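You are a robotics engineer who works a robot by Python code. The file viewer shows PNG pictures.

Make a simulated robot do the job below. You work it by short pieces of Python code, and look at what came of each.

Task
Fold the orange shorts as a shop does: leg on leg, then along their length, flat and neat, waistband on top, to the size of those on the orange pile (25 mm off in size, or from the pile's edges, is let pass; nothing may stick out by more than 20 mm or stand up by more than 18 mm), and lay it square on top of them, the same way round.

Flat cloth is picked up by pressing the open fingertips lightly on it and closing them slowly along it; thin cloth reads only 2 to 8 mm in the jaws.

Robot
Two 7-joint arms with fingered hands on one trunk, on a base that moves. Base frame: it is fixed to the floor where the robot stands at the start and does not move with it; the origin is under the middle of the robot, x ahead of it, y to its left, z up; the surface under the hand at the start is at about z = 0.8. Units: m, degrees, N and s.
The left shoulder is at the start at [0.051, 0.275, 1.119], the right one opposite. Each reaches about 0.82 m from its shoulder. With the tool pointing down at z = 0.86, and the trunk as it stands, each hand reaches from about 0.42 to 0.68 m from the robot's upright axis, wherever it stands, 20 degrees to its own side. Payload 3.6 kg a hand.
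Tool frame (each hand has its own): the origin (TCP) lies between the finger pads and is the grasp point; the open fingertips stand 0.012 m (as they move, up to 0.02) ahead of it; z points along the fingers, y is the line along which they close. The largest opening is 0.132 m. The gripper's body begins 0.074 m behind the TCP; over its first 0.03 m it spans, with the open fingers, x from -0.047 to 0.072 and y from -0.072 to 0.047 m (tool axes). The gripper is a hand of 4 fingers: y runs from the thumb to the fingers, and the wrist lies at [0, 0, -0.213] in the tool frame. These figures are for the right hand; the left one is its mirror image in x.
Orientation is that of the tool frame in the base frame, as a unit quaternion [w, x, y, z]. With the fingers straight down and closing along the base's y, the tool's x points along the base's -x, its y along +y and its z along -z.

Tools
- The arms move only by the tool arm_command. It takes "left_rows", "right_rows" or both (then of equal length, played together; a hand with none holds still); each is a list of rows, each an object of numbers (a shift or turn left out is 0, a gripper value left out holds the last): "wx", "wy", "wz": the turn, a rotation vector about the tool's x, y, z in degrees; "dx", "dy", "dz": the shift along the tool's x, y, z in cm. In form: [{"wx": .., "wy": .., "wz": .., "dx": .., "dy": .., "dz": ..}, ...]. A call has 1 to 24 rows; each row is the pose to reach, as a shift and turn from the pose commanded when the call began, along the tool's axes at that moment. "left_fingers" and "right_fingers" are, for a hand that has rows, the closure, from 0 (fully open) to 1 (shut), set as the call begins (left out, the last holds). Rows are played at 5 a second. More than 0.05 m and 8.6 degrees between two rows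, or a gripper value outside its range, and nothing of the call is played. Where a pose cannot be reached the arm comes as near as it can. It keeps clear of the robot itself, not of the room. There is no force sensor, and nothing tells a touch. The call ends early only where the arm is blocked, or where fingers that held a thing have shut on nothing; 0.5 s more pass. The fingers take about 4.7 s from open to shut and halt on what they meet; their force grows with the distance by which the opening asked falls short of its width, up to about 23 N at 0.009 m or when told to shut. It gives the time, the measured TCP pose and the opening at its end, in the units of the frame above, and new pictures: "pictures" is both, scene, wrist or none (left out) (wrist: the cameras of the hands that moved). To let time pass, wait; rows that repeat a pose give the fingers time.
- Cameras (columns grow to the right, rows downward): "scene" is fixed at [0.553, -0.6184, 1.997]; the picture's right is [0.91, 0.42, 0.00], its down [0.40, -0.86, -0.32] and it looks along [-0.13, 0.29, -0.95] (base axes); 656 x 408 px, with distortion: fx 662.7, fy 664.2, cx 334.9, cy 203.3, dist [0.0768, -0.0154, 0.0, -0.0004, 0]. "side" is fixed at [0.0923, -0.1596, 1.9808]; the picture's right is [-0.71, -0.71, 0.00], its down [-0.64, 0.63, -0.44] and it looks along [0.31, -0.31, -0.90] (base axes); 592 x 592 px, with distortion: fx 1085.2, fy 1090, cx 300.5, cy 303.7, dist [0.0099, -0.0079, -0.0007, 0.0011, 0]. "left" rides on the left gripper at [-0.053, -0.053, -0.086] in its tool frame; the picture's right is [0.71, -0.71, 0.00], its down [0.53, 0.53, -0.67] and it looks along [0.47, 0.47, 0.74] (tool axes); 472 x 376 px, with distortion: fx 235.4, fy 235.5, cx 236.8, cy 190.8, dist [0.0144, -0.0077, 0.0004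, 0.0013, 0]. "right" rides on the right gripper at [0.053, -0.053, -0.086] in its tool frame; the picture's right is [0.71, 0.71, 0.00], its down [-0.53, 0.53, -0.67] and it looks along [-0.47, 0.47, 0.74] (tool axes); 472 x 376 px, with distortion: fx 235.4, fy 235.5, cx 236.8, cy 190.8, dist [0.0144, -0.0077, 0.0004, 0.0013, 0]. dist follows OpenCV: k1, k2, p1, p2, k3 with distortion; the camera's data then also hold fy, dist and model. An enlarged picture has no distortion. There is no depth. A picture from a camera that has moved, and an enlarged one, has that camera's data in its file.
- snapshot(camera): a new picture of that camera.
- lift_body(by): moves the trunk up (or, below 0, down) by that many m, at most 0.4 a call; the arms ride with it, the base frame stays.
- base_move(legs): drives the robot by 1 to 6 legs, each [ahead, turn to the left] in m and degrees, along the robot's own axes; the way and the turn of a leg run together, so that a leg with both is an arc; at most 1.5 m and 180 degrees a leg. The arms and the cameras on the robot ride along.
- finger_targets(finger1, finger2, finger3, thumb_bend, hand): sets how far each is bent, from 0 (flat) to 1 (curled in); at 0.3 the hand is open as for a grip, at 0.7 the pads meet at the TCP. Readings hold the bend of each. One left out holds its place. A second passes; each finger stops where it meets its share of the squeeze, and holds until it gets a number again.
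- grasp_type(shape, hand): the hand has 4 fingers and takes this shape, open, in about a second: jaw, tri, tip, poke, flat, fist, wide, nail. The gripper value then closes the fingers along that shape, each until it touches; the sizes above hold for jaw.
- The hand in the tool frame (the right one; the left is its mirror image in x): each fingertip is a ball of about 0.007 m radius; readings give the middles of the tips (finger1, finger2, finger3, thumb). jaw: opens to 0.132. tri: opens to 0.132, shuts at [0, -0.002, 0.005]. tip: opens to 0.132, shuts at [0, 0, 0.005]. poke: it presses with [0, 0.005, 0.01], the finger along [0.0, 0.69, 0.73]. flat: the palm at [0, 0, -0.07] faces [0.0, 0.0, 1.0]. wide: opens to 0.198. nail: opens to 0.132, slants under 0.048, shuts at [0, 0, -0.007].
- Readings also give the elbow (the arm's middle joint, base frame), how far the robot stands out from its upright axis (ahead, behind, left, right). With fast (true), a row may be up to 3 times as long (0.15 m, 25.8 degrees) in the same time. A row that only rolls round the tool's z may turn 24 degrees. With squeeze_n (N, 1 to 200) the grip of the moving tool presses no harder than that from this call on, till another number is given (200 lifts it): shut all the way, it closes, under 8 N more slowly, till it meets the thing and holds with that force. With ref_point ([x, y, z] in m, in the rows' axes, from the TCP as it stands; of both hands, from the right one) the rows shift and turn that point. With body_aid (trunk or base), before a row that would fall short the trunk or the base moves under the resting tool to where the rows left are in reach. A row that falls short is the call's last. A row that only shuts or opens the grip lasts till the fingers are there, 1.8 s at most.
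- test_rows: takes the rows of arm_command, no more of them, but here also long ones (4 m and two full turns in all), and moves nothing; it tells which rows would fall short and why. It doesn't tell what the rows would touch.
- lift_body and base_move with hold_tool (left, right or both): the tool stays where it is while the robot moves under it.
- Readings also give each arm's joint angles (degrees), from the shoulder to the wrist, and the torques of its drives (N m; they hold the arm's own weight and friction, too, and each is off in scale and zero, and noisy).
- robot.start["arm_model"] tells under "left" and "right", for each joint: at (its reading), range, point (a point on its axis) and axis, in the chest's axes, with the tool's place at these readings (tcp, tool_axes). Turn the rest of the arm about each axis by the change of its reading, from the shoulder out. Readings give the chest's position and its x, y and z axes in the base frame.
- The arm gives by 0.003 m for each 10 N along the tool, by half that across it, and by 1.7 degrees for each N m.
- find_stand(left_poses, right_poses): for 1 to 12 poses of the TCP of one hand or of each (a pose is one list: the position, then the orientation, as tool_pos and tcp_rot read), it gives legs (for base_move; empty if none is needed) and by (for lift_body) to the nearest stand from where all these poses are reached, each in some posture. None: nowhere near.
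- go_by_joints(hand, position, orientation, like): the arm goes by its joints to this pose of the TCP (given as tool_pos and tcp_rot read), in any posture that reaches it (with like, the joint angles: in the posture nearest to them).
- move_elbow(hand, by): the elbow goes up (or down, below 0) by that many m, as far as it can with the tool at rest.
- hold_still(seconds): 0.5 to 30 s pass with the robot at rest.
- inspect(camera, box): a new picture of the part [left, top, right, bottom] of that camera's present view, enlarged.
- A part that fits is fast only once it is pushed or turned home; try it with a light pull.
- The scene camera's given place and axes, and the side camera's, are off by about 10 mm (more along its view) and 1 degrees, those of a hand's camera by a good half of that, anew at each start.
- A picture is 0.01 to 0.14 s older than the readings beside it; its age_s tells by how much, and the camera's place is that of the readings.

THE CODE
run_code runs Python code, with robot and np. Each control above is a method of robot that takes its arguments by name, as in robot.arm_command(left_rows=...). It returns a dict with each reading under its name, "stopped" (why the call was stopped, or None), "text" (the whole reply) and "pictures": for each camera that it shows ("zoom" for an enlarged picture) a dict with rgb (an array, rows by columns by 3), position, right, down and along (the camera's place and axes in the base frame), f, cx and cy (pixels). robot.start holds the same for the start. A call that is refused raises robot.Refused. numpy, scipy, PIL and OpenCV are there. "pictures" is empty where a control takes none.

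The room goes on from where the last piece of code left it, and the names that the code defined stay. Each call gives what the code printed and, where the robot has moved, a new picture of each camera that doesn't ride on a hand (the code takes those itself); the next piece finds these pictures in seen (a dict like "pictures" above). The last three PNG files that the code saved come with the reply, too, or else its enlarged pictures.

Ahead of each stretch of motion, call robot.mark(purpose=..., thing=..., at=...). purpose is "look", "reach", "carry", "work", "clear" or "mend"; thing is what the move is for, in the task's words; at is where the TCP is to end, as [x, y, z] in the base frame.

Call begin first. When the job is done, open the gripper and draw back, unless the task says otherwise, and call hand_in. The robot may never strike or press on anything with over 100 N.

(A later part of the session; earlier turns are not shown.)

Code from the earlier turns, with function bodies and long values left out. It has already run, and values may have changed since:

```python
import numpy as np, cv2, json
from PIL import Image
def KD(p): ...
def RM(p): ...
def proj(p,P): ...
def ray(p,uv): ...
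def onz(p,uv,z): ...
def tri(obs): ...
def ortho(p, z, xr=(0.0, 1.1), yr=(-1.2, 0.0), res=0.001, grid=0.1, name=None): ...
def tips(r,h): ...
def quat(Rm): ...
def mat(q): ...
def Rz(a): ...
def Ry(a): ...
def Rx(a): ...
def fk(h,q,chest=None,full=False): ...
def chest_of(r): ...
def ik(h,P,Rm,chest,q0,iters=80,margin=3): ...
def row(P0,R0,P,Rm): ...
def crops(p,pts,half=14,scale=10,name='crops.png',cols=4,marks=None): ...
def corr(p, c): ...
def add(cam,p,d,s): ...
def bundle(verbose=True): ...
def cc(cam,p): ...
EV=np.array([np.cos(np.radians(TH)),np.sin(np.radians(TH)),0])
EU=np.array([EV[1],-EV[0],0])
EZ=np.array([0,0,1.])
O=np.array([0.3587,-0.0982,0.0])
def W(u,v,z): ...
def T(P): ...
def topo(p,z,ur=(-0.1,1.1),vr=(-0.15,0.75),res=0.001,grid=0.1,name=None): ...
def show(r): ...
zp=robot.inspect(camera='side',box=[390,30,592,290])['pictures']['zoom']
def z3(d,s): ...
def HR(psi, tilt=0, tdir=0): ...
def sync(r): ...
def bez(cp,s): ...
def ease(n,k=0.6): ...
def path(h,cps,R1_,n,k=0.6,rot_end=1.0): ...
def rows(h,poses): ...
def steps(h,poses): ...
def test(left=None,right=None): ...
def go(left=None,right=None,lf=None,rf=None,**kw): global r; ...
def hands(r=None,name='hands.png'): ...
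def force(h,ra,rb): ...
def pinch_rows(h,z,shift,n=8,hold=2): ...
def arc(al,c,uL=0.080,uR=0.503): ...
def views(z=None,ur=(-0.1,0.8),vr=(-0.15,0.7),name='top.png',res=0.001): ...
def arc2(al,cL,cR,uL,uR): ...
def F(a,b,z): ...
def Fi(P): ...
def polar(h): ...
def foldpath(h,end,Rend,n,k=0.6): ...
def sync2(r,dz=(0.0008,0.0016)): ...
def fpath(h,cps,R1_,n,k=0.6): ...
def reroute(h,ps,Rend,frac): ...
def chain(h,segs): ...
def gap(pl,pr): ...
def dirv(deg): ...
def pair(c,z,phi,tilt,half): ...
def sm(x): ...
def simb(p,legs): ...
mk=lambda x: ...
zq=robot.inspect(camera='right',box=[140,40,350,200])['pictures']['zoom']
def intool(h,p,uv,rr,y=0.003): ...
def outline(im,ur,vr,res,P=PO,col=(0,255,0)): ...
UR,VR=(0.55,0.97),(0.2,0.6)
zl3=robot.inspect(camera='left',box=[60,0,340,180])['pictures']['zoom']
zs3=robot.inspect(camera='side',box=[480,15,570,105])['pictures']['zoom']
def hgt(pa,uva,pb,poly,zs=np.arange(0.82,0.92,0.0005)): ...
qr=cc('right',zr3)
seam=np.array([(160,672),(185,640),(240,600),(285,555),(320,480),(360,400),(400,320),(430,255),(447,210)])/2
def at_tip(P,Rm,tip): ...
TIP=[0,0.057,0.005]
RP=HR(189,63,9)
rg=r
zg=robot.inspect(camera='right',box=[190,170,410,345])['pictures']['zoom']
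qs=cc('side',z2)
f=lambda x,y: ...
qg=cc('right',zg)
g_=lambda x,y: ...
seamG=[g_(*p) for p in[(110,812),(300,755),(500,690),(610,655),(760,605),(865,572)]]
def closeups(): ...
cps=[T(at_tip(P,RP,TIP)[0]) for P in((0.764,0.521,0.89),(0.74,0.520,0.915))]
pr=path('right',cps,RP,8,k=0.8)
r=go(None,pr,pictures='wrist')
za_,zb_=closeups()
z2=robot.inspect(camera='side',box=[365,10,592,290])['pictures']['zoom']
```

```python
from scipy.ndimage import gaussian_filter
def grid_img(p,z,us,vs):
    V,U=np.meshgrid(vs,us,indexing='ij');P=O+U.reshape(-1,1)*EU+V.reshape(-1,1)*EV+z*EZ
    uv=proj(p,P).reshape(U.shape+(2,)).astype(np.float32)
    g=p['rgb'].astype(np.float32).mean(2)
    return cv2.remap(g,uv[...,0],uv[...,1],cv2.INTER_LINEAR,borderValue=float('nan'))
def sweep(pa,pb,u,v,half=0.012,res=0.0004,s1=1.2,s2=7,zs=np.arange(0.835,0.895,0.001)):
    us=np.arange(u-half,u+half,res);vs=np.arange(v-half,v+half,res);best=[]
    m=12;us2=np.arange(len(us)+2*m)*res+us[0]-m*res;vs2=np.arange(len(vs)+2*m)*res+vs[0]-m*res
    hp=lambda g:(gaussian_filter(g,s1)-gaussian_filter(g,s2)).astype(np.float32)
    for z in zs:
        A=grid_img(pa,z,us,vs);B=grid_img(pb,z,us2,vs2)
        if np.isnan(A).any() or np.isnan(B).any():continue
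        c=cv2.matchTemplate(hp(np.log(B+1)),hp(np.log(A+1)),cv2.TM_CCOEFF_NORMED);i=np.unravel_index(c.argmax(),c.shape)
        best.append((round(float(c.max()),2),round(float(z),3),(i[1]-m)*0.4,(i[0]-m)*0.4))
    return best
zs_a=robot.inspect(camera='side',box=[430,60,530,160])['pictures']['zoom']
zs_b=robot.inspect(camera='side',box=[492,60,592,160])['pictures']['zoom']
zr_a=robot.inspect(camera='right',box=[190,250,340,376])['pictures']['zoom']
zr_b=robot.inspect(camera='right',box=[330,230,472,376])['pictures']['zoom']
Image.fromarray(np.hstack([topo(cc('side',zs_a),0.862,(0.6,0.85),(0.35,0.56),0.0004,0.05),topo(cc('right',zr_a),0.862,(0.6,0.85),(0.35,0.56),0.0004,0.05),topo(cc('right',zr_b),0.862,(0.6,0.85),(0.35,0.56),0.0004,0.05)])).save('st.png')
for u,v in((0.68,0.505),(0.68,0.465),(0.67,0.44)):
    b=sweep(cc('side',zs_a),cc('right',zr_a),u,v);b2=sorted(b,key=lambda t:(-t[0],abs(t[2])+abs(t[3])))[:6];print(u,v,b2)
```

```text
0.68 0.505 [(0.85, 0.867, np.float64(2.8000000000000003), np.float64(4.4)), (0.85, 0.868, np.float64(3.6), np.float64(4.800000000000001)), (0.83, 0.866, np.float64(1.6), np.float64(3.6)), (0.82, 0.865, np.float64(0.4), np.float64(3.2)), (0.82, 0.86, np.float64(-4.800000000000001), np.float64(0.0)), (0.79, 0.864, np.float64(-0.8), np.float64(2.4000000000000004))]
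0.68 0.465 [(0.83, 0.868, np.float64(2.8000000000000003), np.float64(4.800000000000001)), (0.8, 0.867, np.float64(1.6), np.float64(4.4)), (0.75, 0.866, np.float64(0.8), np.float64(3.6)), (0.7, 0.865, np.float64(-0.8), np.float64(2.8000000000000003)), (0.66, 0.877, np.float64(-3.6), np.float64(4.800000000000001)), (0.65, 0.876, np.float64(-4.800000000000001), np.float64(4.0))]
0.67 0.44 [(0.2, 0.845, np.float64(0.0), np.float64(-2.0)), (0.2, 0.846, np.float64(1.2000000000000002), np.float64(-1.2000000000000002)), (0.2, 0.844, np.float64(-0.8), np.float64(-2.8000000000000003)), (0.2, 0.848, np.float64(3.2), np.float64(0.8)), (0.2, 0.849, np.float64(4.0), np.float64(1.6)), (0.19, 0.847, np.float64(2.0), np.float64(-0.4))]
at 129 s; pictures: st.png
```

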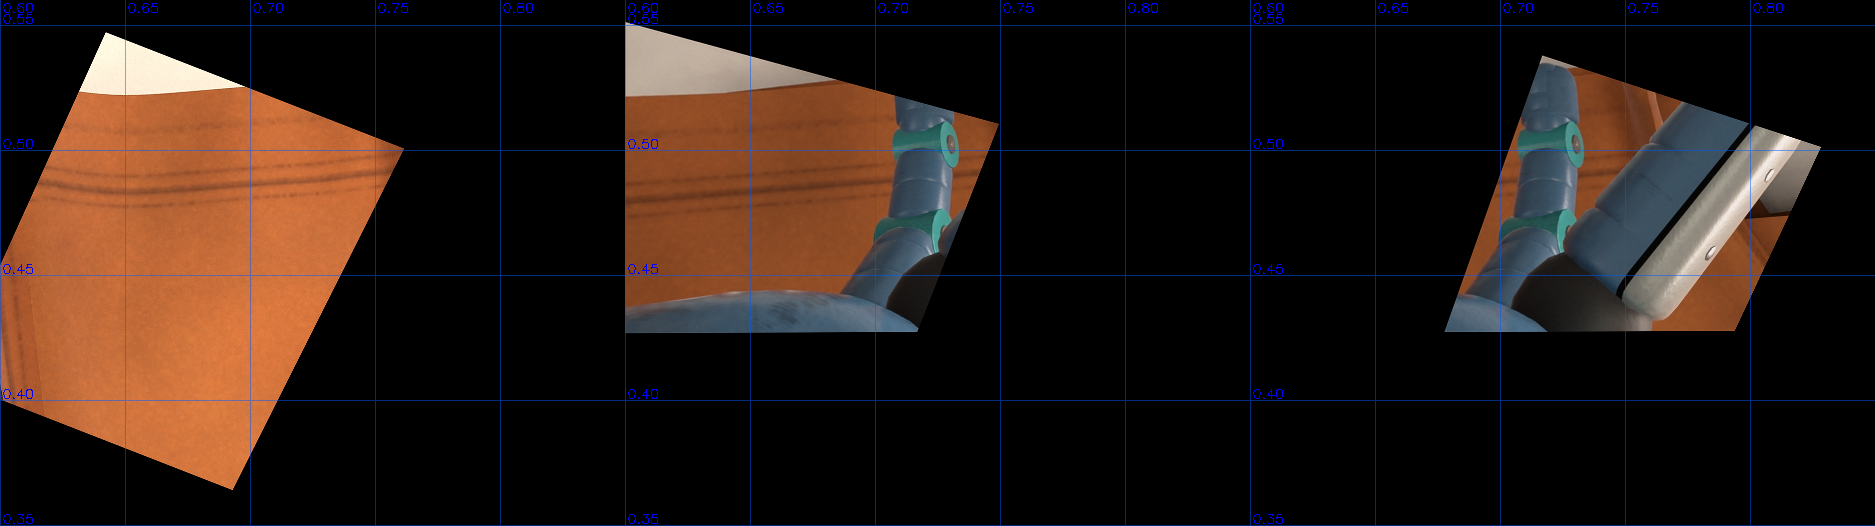

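```python
robot.mark(purpose='clear',thing='folded orange shorts on the pile',at=W(0.86,0.47,1.03).tolist())
pr=path('right',[(0.78,0.53,1.01),(0.86,0.47,1.03)],HR(189,48,9),9,k=0.8)
test(None,pr)
r=go(None,pr,rf=0.0,pictures='wrist');RI=robot.snapshot(camera='right')['pictures']['right']
Image.fromarray(RI['rgb']).resize((1180,940),Image.LANCZOS).save('right.png')
zs3b=robot.inspect(camera='side',box=[480,15,570,105])['pictures']['zoom']
Image.fromarray(np.hstack([zs3['rgb'],zs3b['rgb']])).save('z3.png')
```

```text
right max step [0.024 2.325]
every row is in reach
right fingertips at the last pose, as now bent (base frame): [[0.421, -1.165, 1.039], [0.417, -1.065, 0.986], [0.469, -0.98, 1.038], [0.492, -1.084, 1.072]]
right err uvz mm [-0.5 -0.2  3.1] rot [-0.1 -0.1  0. ]
t 131.0 stopped None base uv [ 0.608 -0.2  ] hdg -8.5
left [0.39   0.2499 0.9264] w 0.1318 q [126.4, 73.4, -132.3, 144.1, -129.7, 58.4, -65.4] tq [7.94, -1.12, 3.75, -2.02, -0.3, 0.03, 0.05]
right [0.8595 0.4698 1.0331] w 0.1312 q [92.2, 47.0, -72.8, 77.0, -111.9, 54.0, 40.6] tq [17.75, 4.51, 5.74, -0.01, -0.26, -0.35, 0.0]
at 131 s; pictures: scene, side, right.png, z3.png
```

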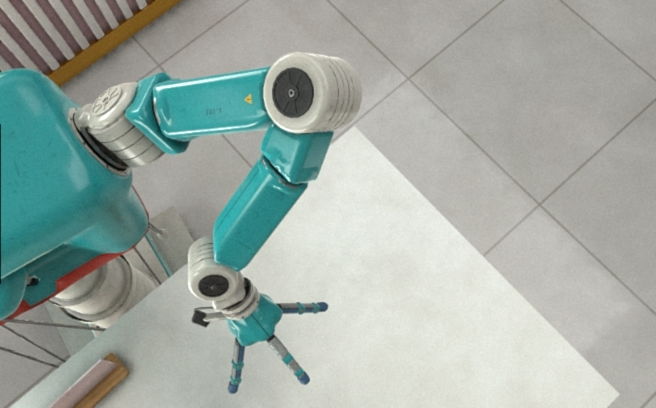

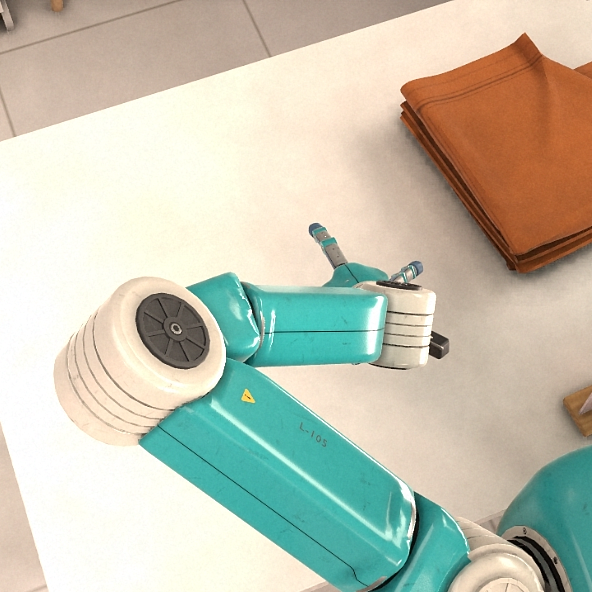

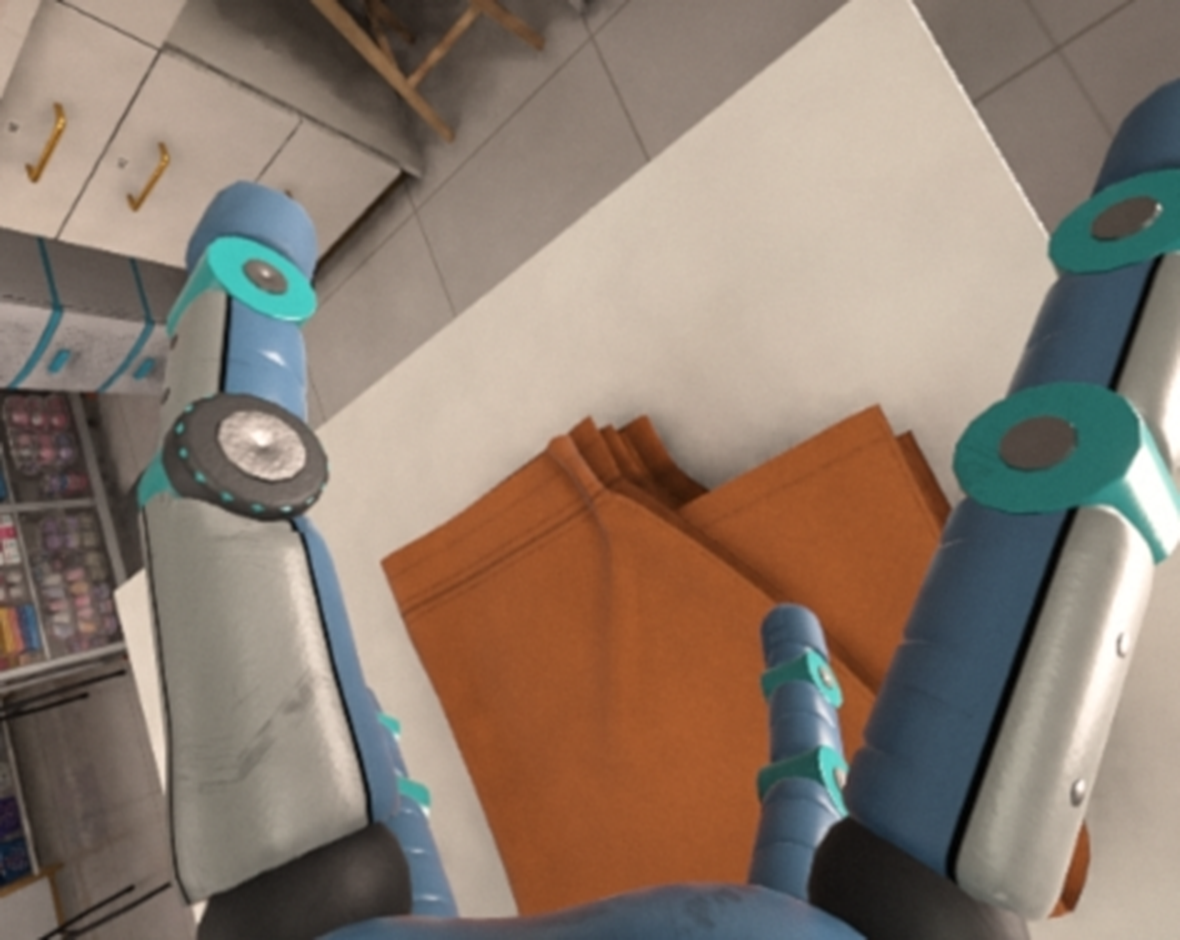

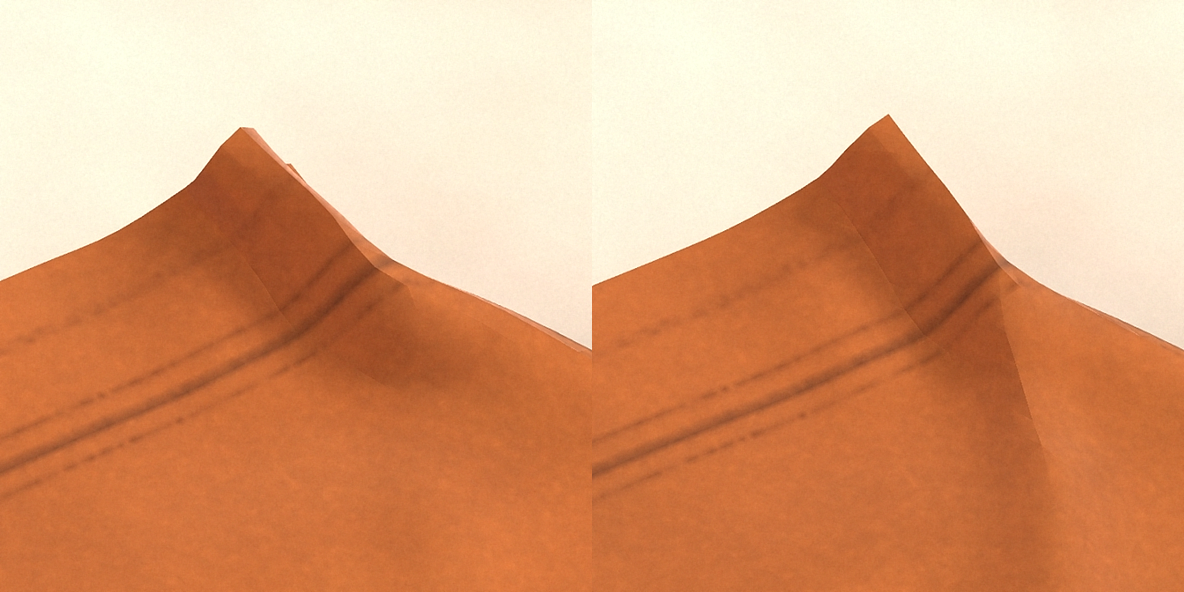

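```python
rz=[robot.inspect(camera='right',box=b)['pictures']['zoom'] for b in([195,150,295,230],[145,190,275,294],[180,265,320,376],[250,150,400,270])]
sz=[robot.inspect(camera='side',box=b)['pictures']['zoom'] for b in([395,55,505,165],[482,30,592,140],[445,110,555,220],[482,110,592,220])]
Image.fromarray(cv2.resize(rz[0]['rgb'],None,fx=2.5,fy=2.5,interpolation=cv2.INTER_CUBIC)).save('zg.png')
def best_over(u,v,**k):
    out=[]
    for pa in sz:
        for pb in rz:
            b=sweep(cc('side',pa),cc('right',pb),u,v,zs=np.arange(0.845,0.885,0.002),**k)
            out+=b
    if not out:return None
    m=max(t[0] for t in out);c=[t for t in out if t[0]>m-0.08]
    return m,sorted(c,key=lambda t:t[2]**2+t[3]**2)[0]
for u,v in((0.68,0.505),(0.72,0.505),(0.68,0.46),(0.68,0.43),(0.68,0.39),(0.70,0.35),(0.74,0.40),(0.77,0.45),(0.80,0.42),(0.625,0.49),(0.84,0.46)):
    print(u,v,best_over(u,v,half=0.012,s1=1.5,s2=8))
```

```text
0.68 0.505 (0.93, (0.92, 0.847, np.float64(2.0), np.float64(-2.8000000000000003)))
0.72 0.505 (0.95, (0.89, 0.853, np.float64(-0.4), np.float64(-0.4)))
0.68 0.46 (0.51, (0.51, 0.863, np.float64(-1.2000000000000002), np.float64(2.8000000000000003)))
0.68 0.43 (0.71, (0.69, 0.867, np.float64(-1.2000000000000002), np.float64(2.8000000000000003)))
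0.68 0.39 (0.69, (0.69, 0.865, np.float64(-2.4000000000000004), np.float64(1.6)))
0.7 0.35 (0.72, (0.72, 0.865, np.float64(-2.4000000000000004), np.float64(1.2000000000000002)))
0.74 0.4 (0.56, (0.53, 0.871, np.float64(-1.2000000000000002), np.float64(2.8000000000000003)))
0.77 0.45 (0.64, (0.59, 0.871, np.float64(-2.4000000000000004), np.float64(0.4)))
0.8 0.42 None
0.625 0.49 (0.53, (0.47, 0.867, np.float64(-4.800000000000001), np.float64(1.2000000000000002)))
0.84 0.46 None
at 131 s; pictures: zg.png
```

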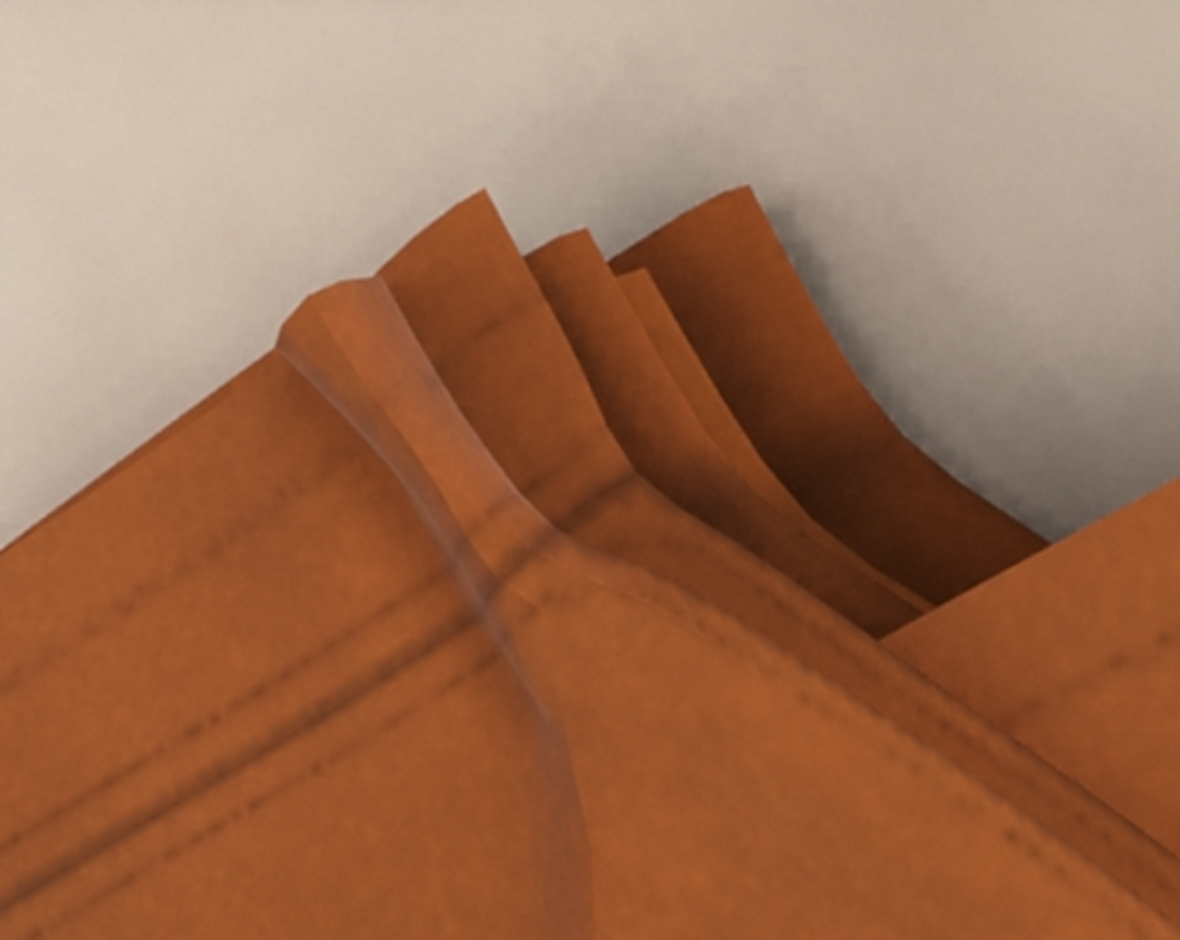

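```python
qa=cc('side',zs3b);qb=cc('right',rz[0])
for nm,uv in(('inner',(278,345)),('top1',(310,297)),('top2',(350,280)),('outer',(378,277))):
    X,e=tri([(qa,(296.5,114)),(qb,g_(*uv))]);print(nm,T(X).round(4),e)
poly=[g_(*p) for p in((278,345),(310,297),(350,280),(378,277))]
for uv in((296.5,114),(275,130),(228,178)):print(uv,hgt(qa,uv,qb,poly))
X,e=tri([(qa,(975-592,240)),(qb,g_(487,600))]);print('seam at curl top',T(X).round(4),e)
print('seam line',[hgt(qa,uv,qb,[g_(*p) for p in((0,905),(200,785),(400,660),(470,615))]) for uv in((100,425),(200,380))])
# same camera, two poses (top view before the retreat and now)
for a_,b_ in(((668,207),(310,297)),((680,210),(350,280)),((680,210),(378,277)),((729,162),(486,189))):
    X,e=tri([(cc('right',za_),((a_[0]+.5)/2-.5,(a_[1]+.5)/2-.5)),(qb,g_(*b_))]);print(a_,b_,T(X).round(4),e)
```

```text
inner [0.7609 0.5261 0.8882] [0.0011, 0.0011]
top1 [0.7638 0.5302 0.8828] [0.0015, 0.0015]
top2 [0.7663 0.5319 0.8785] [0.0004, 0.0004]
outer [0.7677 0.5324 0.876 ] [0.0006, 0.0006]
(296.5, 114) (array([0.767, 0.532, 0.877]), 0.1)
(275, 130) (array([0.764, 0.534, 0.872]), 0.3)
(228, 178) (array([0.758, 0.536, 0.857]), 3.2)
seam at curl top [0.7673 0.4945 0.8805] [0.0019, 0.0019]
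seam line [(array([0.708, 0.491, 0.858]), 0.7), (array([0.73 , 0.493, 0.859]), 0.6)]
(668, 207) (310, 297) [0.7649 0.5302 0.8861] [0.0005, 0.0005]
(680, 210) (350, 280) [0.765  0.5313 0.8774] [0.0014, 0.0014]
(680, 210) (378, 277) [0.7632 0.5327 0.8682] [0.0014, 0.0014]
(729, 162) (486, 189) [0.7711 0.5411 0.8498] [0.0012, 0.0012]
at 131 s; pictures: none, as the robot has not moved
```

```python
sn=robot.inspect(camera='side',box=[482,160,592,270])['pictures']['zoom']
for u,v in((0.64,0.275),(0.66,0.278),(0.68,0.28),(0.64,0.30),(0.66,0.31),(0.66,0.35),(0.64,0.35),(0.69,0.33)):
    b=sweep(cc('side',sn),cc('left',zl3),u,v,half=0.011,s1=2,s2=8,zs=np.arange(0.85,0.89,0.001))
    if b:
        m=max(t[0] for t in b);c=[t for t in b if t[0]>m-0.08];print(u,v,m,sorted(c,key=lambda t:t[2]**2+t[3]**2)[0])
    else:print(u,v,None)
z2=robot.inspect(camera='side',box=[365,10,592,290])['pictures']['zoom']
zw=robot.inspect(camera='right',box=[140,140,460,376])['pictures']['zoom']
# the pile's top pair, as it lies now: its outline at its true height
ZPT=0.848
PO2=np.array([T(onz(cc('side',zp),np.array(uv)/2,ZPT)[0])[:2] for uv in((778,1040),(250,325),(829,71),(915,165),(1030,216))])+[0,-0.004]
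hc=T(onz(cc('right',zq),np.array((651,111))/2.5,ZPT-0.004)[0])[:2]+[-0.003,-0.007]
print(PO2.round(3),hc.round(3))
PO2=np.vstack([PO2,hc,[0.895,0.277]])
Image.fromarray(np.hstack([outline(topo(cc('side',z2),0.862,UR,VR,0.0005,0.05),UR,VR,0.0005,PO2),outline(topo(cc('right',zw),0.858,UR,VR,0.0005,0.05),UR,VR,0.0005,PO2)])).save('pile.png')
Image.fromarray(sn['rgb']).resize((1000,1000),Image.LANCZOS).save('near.png')
```

```text
0.64 0.275 0.36 (0.28, 0.872, np.float64(-1.6), np.float64(-2.0))
0.66 0.278 0.42 (0.35, 0.854, np.float64(-1.2000000000000002), np.float64(4.800000000000001))
0.68 0.28 0.29 (0.22, 0.877, np.float64(1.2000000000000002), np.float64(2.4000000000000004))
0.64 0.3 0.36 (0.34, 0.871, np.float64(-2.4000000000000004), np.float64(-2.8000000000000003))
0.66 0.31 0.42 (0.4, 0.865, np.float64(-2.8000000000000003), np.float64(-1.6))
0.66 0.35 0.31 (0.29, 0.864, np.float64(-0.4), np.float64(0.0))
0.64 0.35 0.34 (0.27, 0.889, np.float64(-2.0), np.float64(4.4))
0.69 0.33 0.68 (0.65, 0.863, np.float64(-3.2), np.float64(-2.8000000000000003))
[[0.621 0.251]
 [0.585 0.507]
 [0.774 0.528]
 [0.782 0.489]
 [0.804 0.462]] [0.887 0.474]
at 131 s; pictures: pile.png, near.png
```

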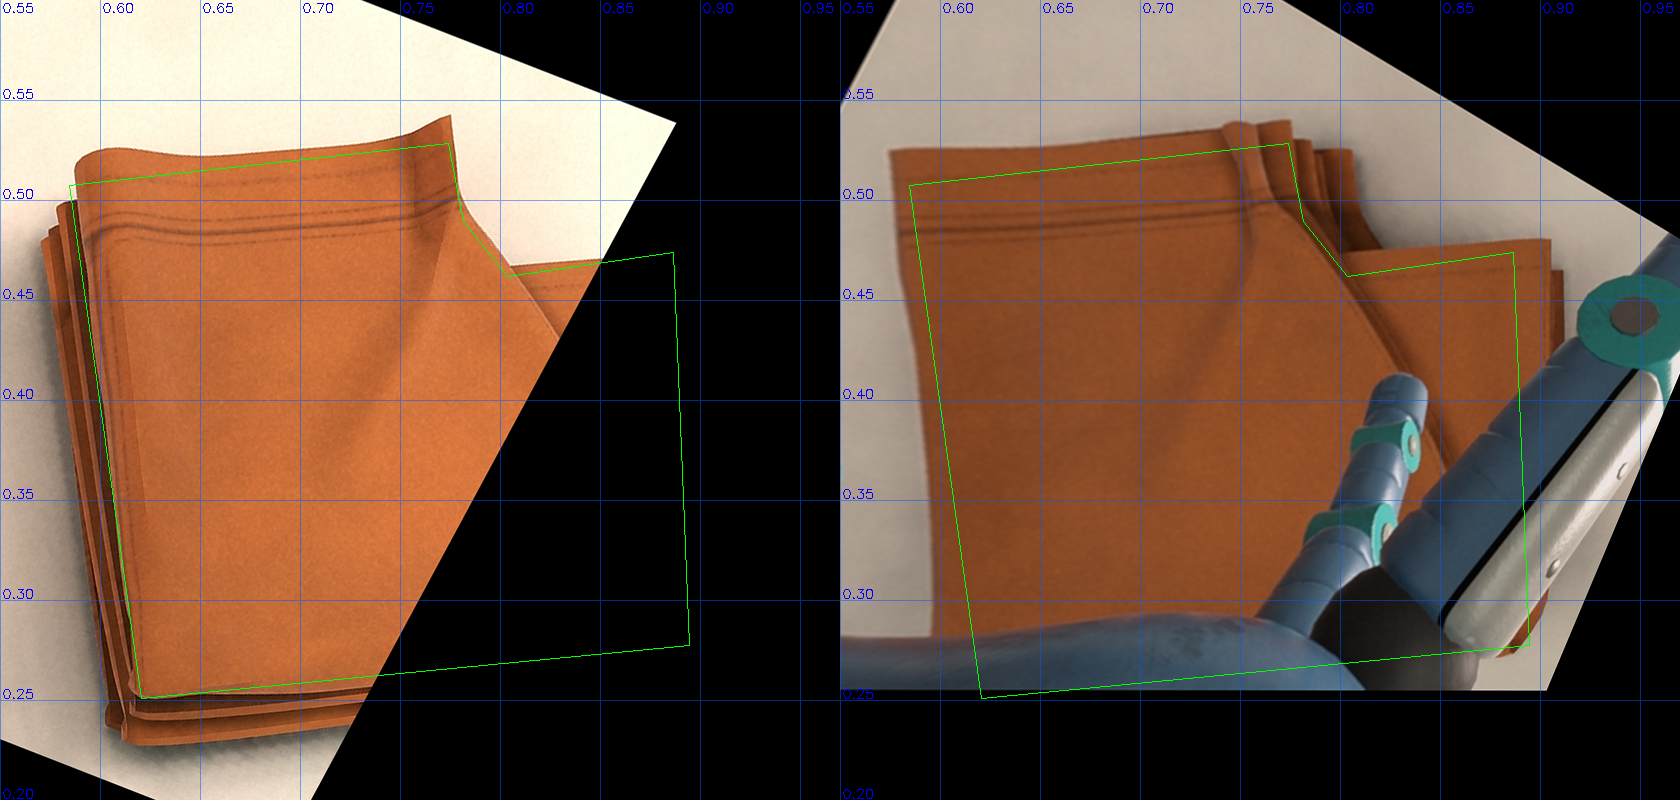

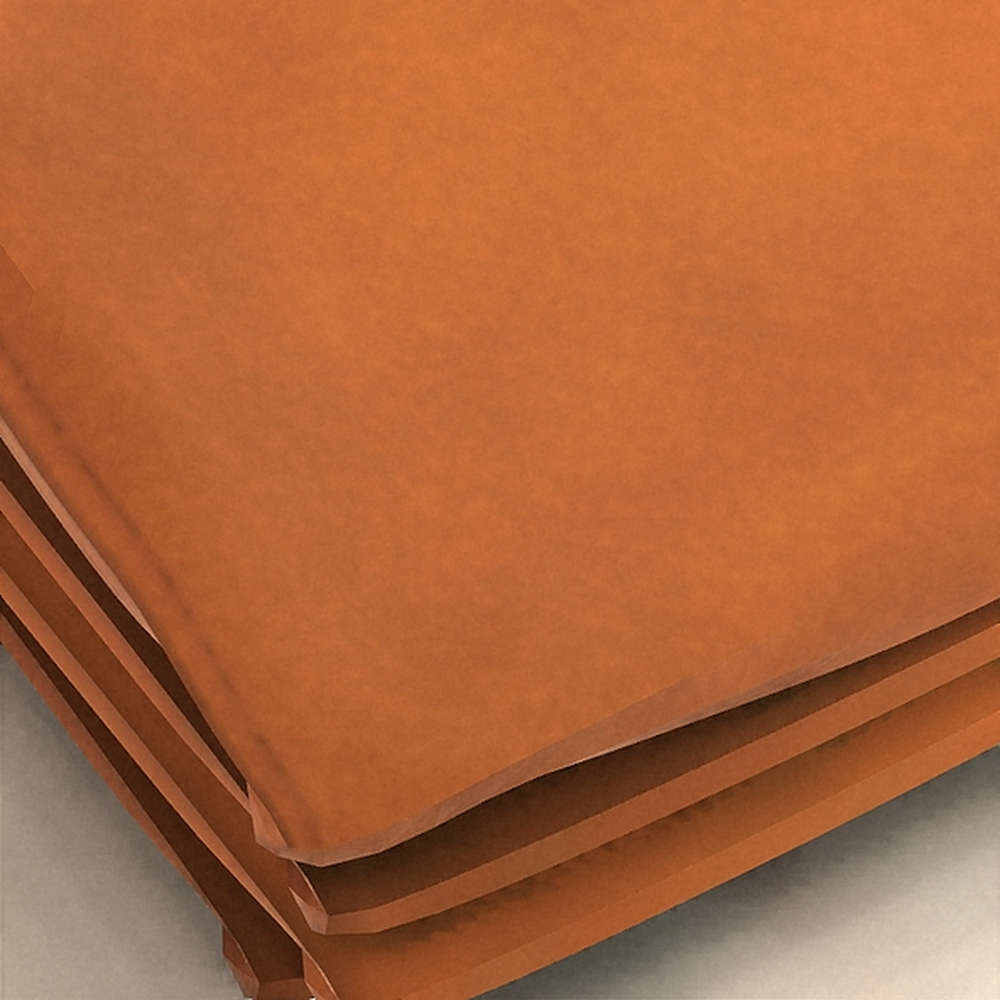

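```python
from PIL import Image
s1=robot.snapshot(camera='scene'); s2=robot.snapshot(camera='side'); s3=robot.snapshot(camera='left')
Image.fromarray(s1['pictures']['scene']['rgb']).resize((1312,816)).save('f_scene.png')
Image.fromarray(s2['pictures']['side']['rgb']).resize((1184,1184)).save('f_side.png')
Image.fromarray(s3['pictures']['left']['rgb']).resize((944,752)).save('f_left.png')
print(s1['text'][:1500])
```

```text
taken
at 131 s; pictures: f_scene.png, f_side.png, f_left.png
```

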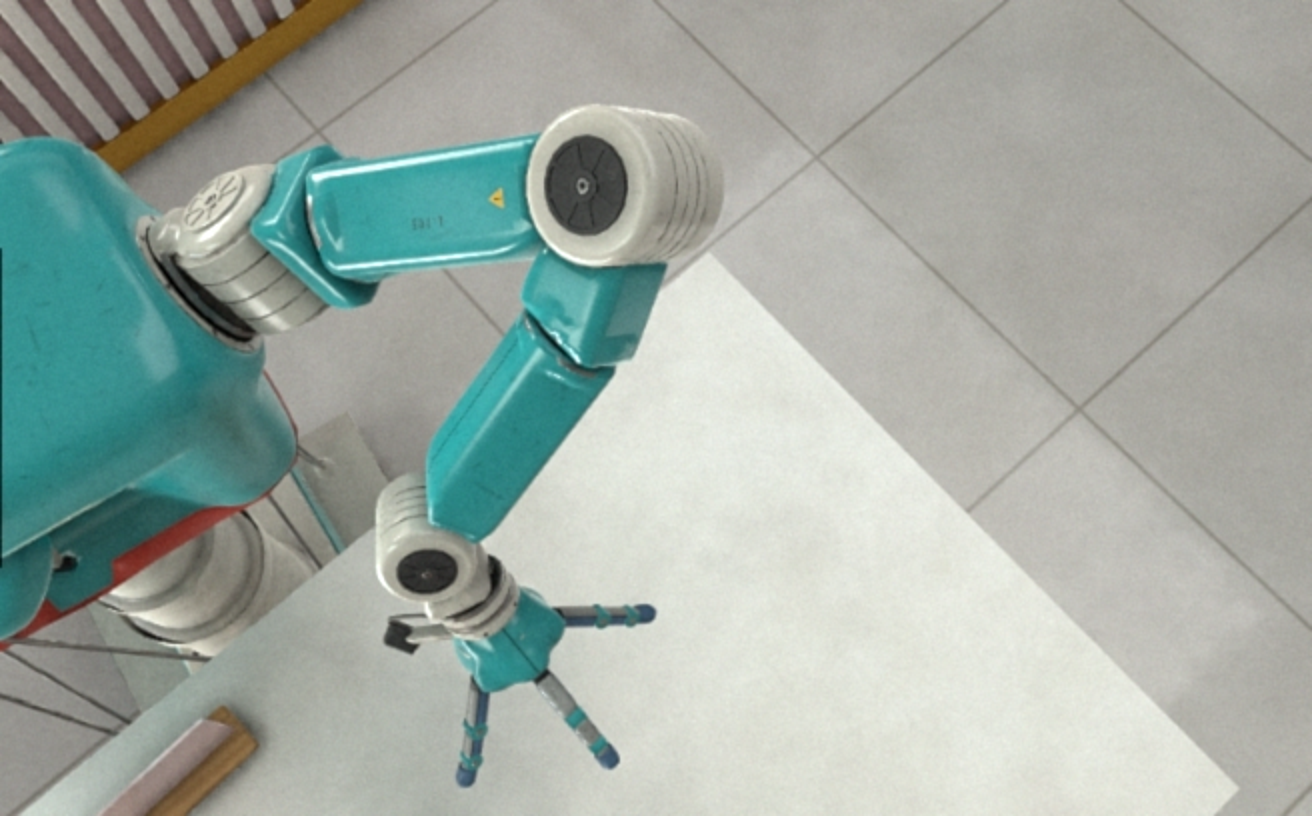

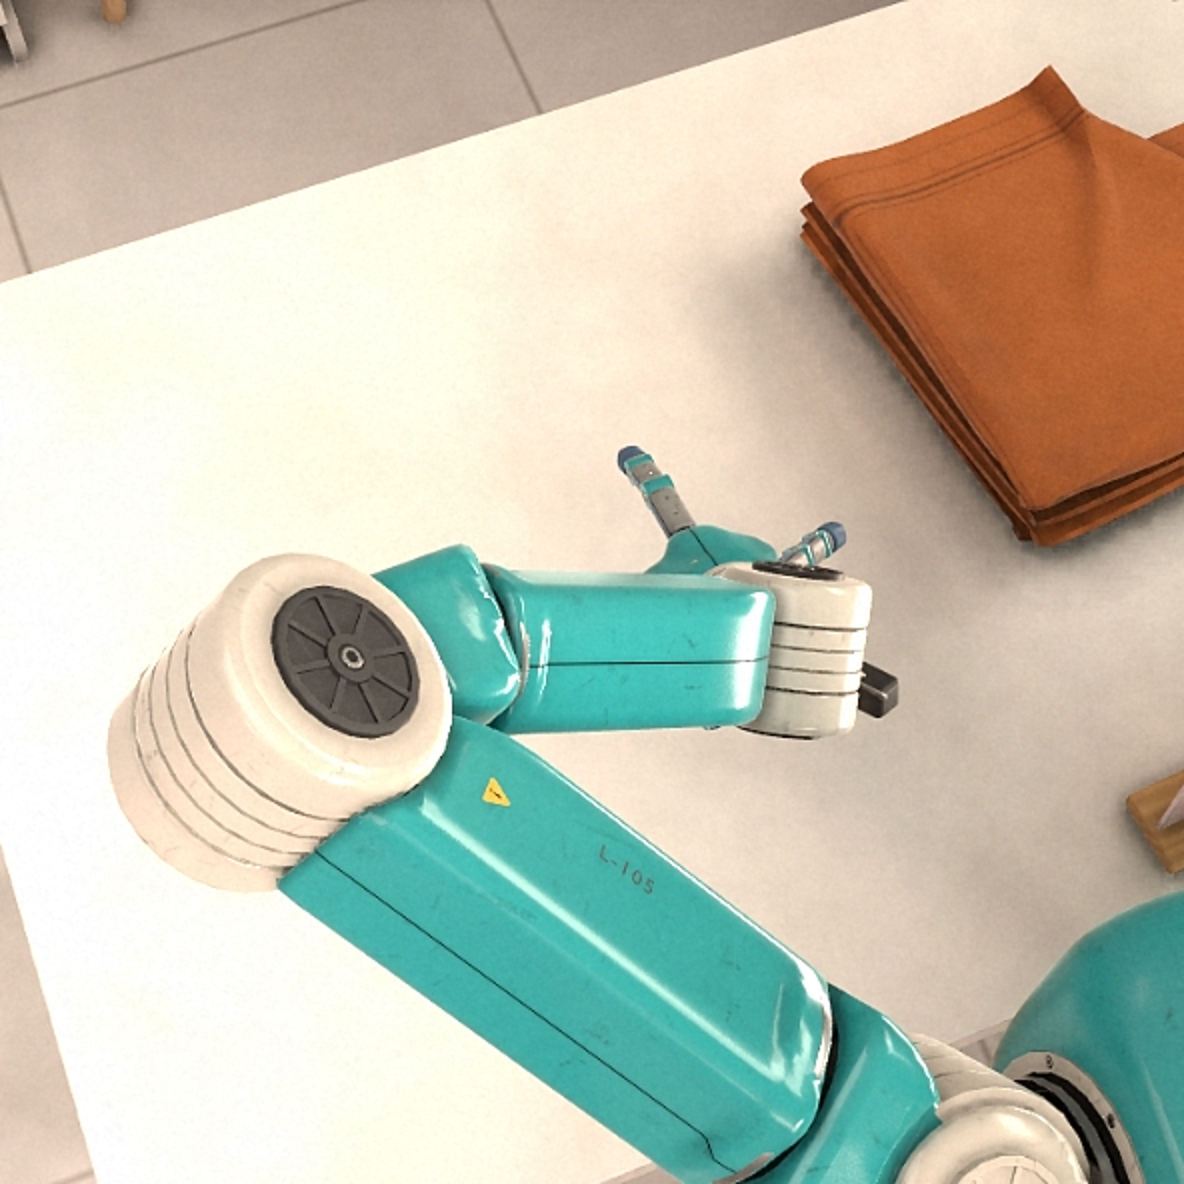

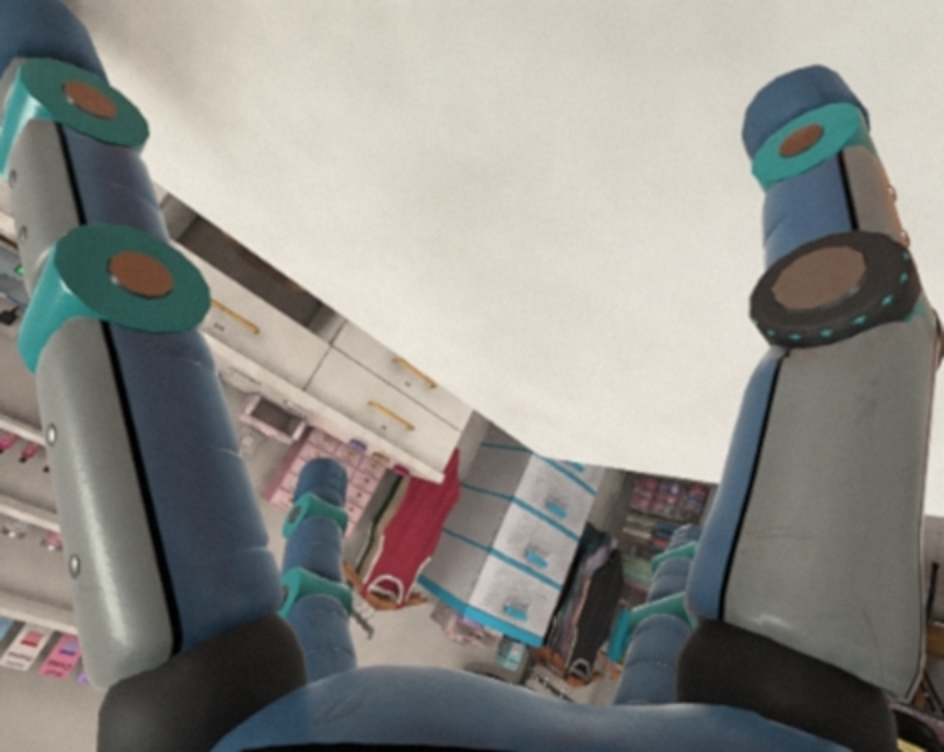

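```python
s4=robot.snapshot(camera='right')
Image.fromarray(s4['pictures']['right']['rgb']).resize((1416,1128),Image.BICUBIC).save('f_right.png')
z=robot.inspect(camera='side',box=[392,10,592,290])
Image.fromarray(z['pictures']['zoom']['rgb']).save('f_zoom.png')
pr=path('right',[(0.92,0.28,1.05)],HR(189,40,9),8,k=0.8)
print(test(None,pr))
```

```text
right max step [0.034 1.375]
every row is in reach
right fingertips at the last pose, as now bent (base frame): [[0.224, -1.145, 1.06], [0.202, -1.041, 1.002], [0.271, -0.96, 1.058], [0.311, -1.068, 1.095]]
None
at 131 s; pictures: scene, side, f_right.png, f_zoom.png
```

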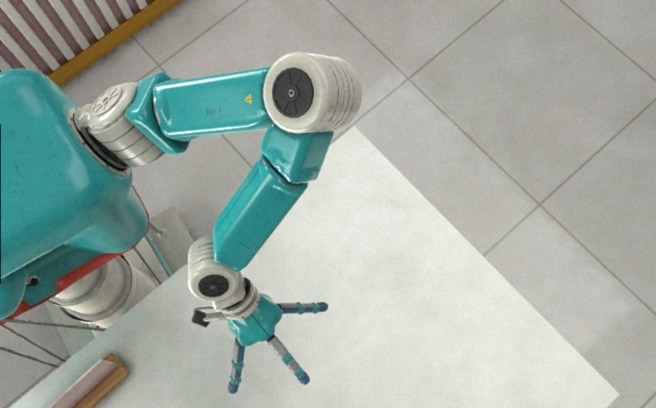

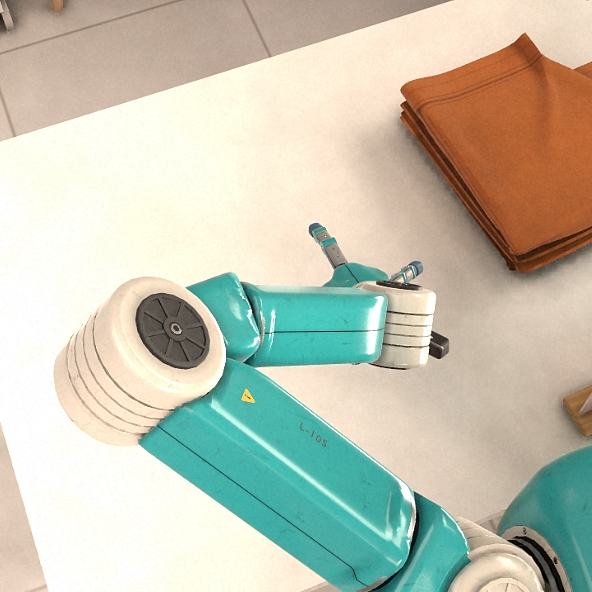

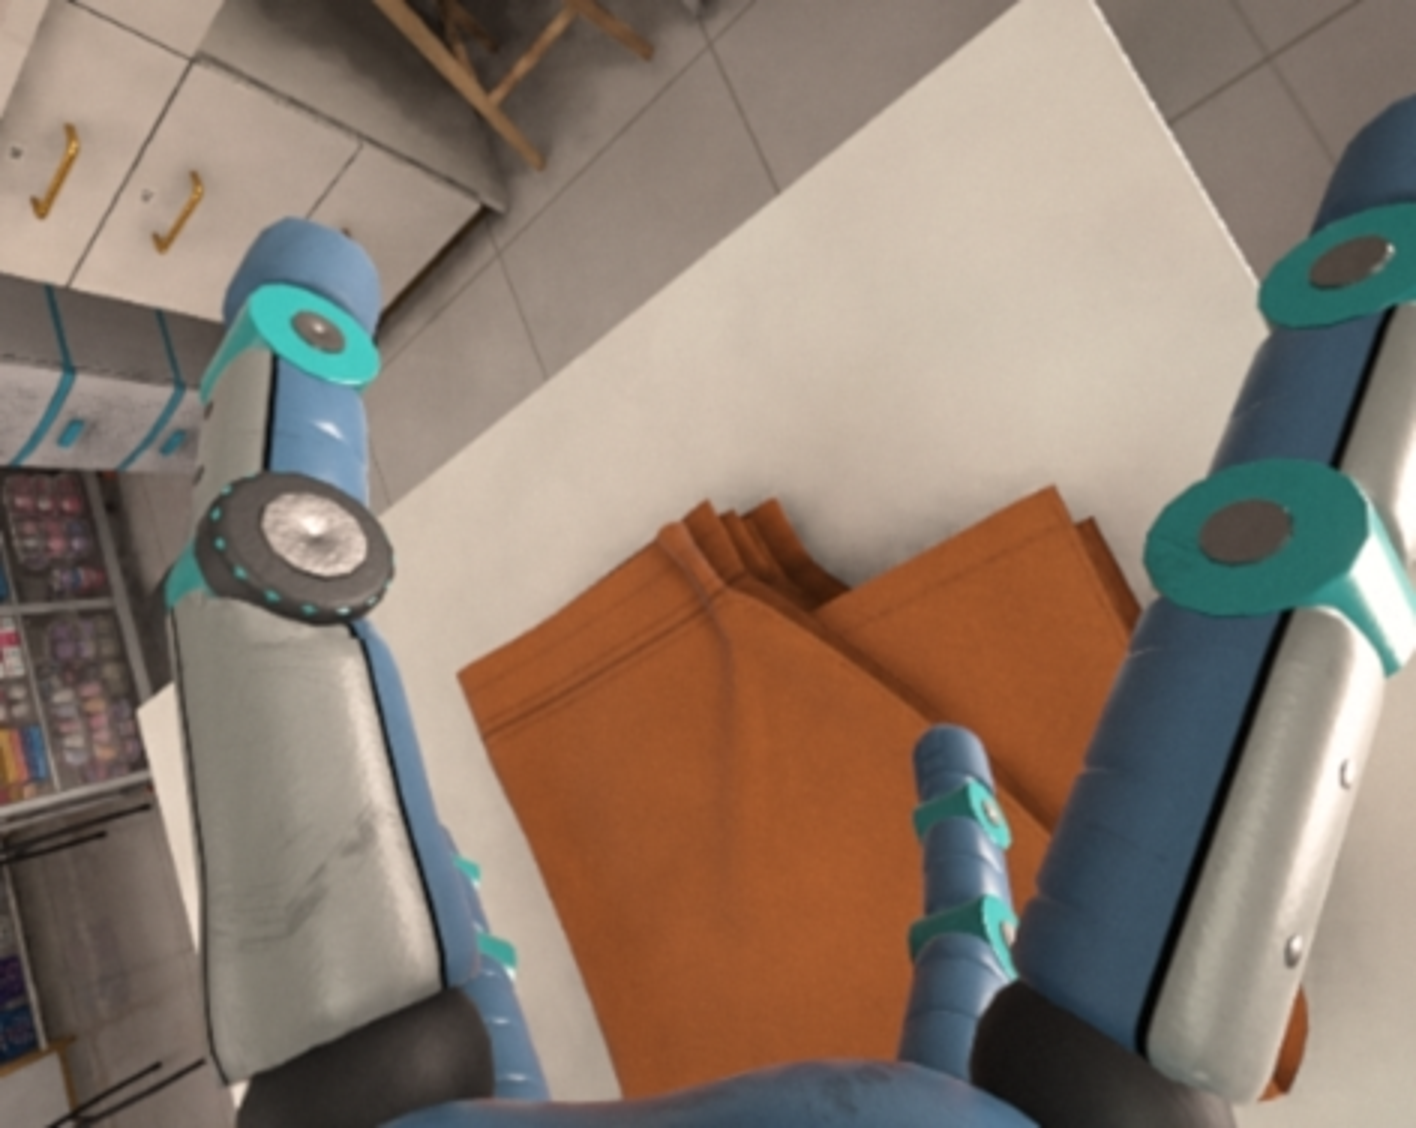

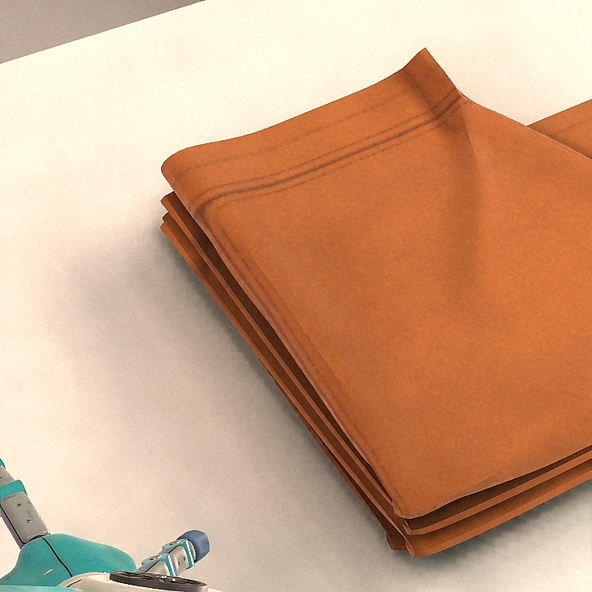

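```python
za=robot.inspect(camera='side',box=[480,15,592,127])
zb=robot.inspect(camera='right',box=[185,140,305,240])
for nm,zz in (('za',za),('zb',zb)):
    im=zz['pictures']['zoom']['rgb']
    print(nm,im.shape,{k:(np.round(v,4) if k!='rgb' else None) for k,v in zz['pictures']['zoom'].items() if k in('position','f','cx','cy','along')})
    a=im.astype(float); 
    a=np.clip((a/255)**0.8*255*1.1,0,255).astype(np.uint8)
    Image.fromarray(a).resize((im.shape[1]*2,im.shape[0]*2),Image.BICUBIC).save(nm+'.png')
import types
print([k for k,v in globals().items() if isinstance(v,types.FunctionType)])
import inspect as _i
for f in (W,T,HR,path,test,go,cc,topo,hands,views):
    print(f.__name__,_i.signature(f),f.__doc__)
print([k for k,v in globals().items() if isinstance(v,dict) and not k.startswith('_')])
```

```text
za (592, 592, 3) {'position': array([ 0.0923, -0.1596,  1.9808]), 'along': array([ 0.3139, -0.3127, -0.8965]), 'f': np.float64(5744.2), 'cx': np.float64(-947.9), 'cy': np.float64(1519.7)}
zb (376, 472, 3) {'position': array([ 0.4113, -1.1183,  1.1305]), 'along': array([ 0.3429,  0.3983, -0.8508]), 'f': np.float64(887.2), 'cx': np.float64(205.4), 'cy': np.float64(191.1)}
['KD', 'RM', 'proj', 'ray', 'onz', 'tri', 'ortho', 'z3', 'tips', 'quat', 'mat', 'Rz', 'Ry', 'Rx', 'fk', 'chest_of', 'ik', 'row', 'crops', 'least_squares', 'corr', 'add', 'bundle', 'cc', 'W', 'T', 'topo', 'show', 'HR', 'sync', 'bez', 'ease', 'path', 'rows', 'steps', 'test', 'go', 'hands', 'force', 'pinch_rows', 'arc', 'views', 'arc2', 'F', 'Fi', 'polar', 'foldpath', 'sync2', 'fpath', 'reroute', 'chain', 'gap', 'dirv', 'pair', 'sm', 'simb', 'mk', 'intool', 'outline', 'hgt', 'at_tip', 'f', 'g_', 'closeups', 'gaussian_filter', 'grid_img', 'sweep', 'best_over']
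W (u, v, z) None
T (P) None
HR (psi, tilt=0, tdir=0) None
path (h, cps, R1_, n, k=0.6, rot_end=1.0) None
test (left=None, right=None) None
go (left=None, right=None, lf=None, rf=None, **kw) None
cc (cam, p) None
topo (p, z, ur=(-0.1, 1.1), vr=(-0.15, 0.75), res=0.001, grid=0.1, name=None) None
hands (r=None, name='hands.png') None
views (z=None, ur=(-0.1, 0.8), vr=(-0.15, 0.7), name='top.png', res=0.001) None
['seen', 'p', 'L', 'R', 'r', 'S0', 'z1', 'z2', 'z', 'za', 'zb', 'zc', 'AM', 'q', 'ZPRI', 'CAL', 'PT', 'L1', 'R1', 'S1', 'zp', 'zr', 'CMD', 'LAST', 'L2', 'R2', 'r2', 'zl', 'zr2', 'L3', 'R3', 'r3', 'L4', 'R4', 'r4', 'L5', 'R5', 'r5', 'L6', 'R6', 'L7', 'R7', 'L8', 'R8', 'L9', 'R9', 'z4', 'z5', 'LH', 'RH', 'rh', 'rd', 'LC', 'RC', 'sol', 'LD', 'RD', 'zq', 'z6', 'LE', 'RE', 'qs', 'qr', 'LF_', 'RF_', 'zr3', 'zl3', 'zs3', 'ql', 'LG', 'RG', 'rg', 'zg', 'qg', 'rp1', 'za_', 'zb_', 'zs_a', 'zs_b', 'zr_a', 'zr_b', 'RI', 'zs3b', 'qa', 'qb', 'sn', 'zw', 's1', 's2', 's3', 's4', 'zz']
at 131 s; pictures: za.png, zb.png
```

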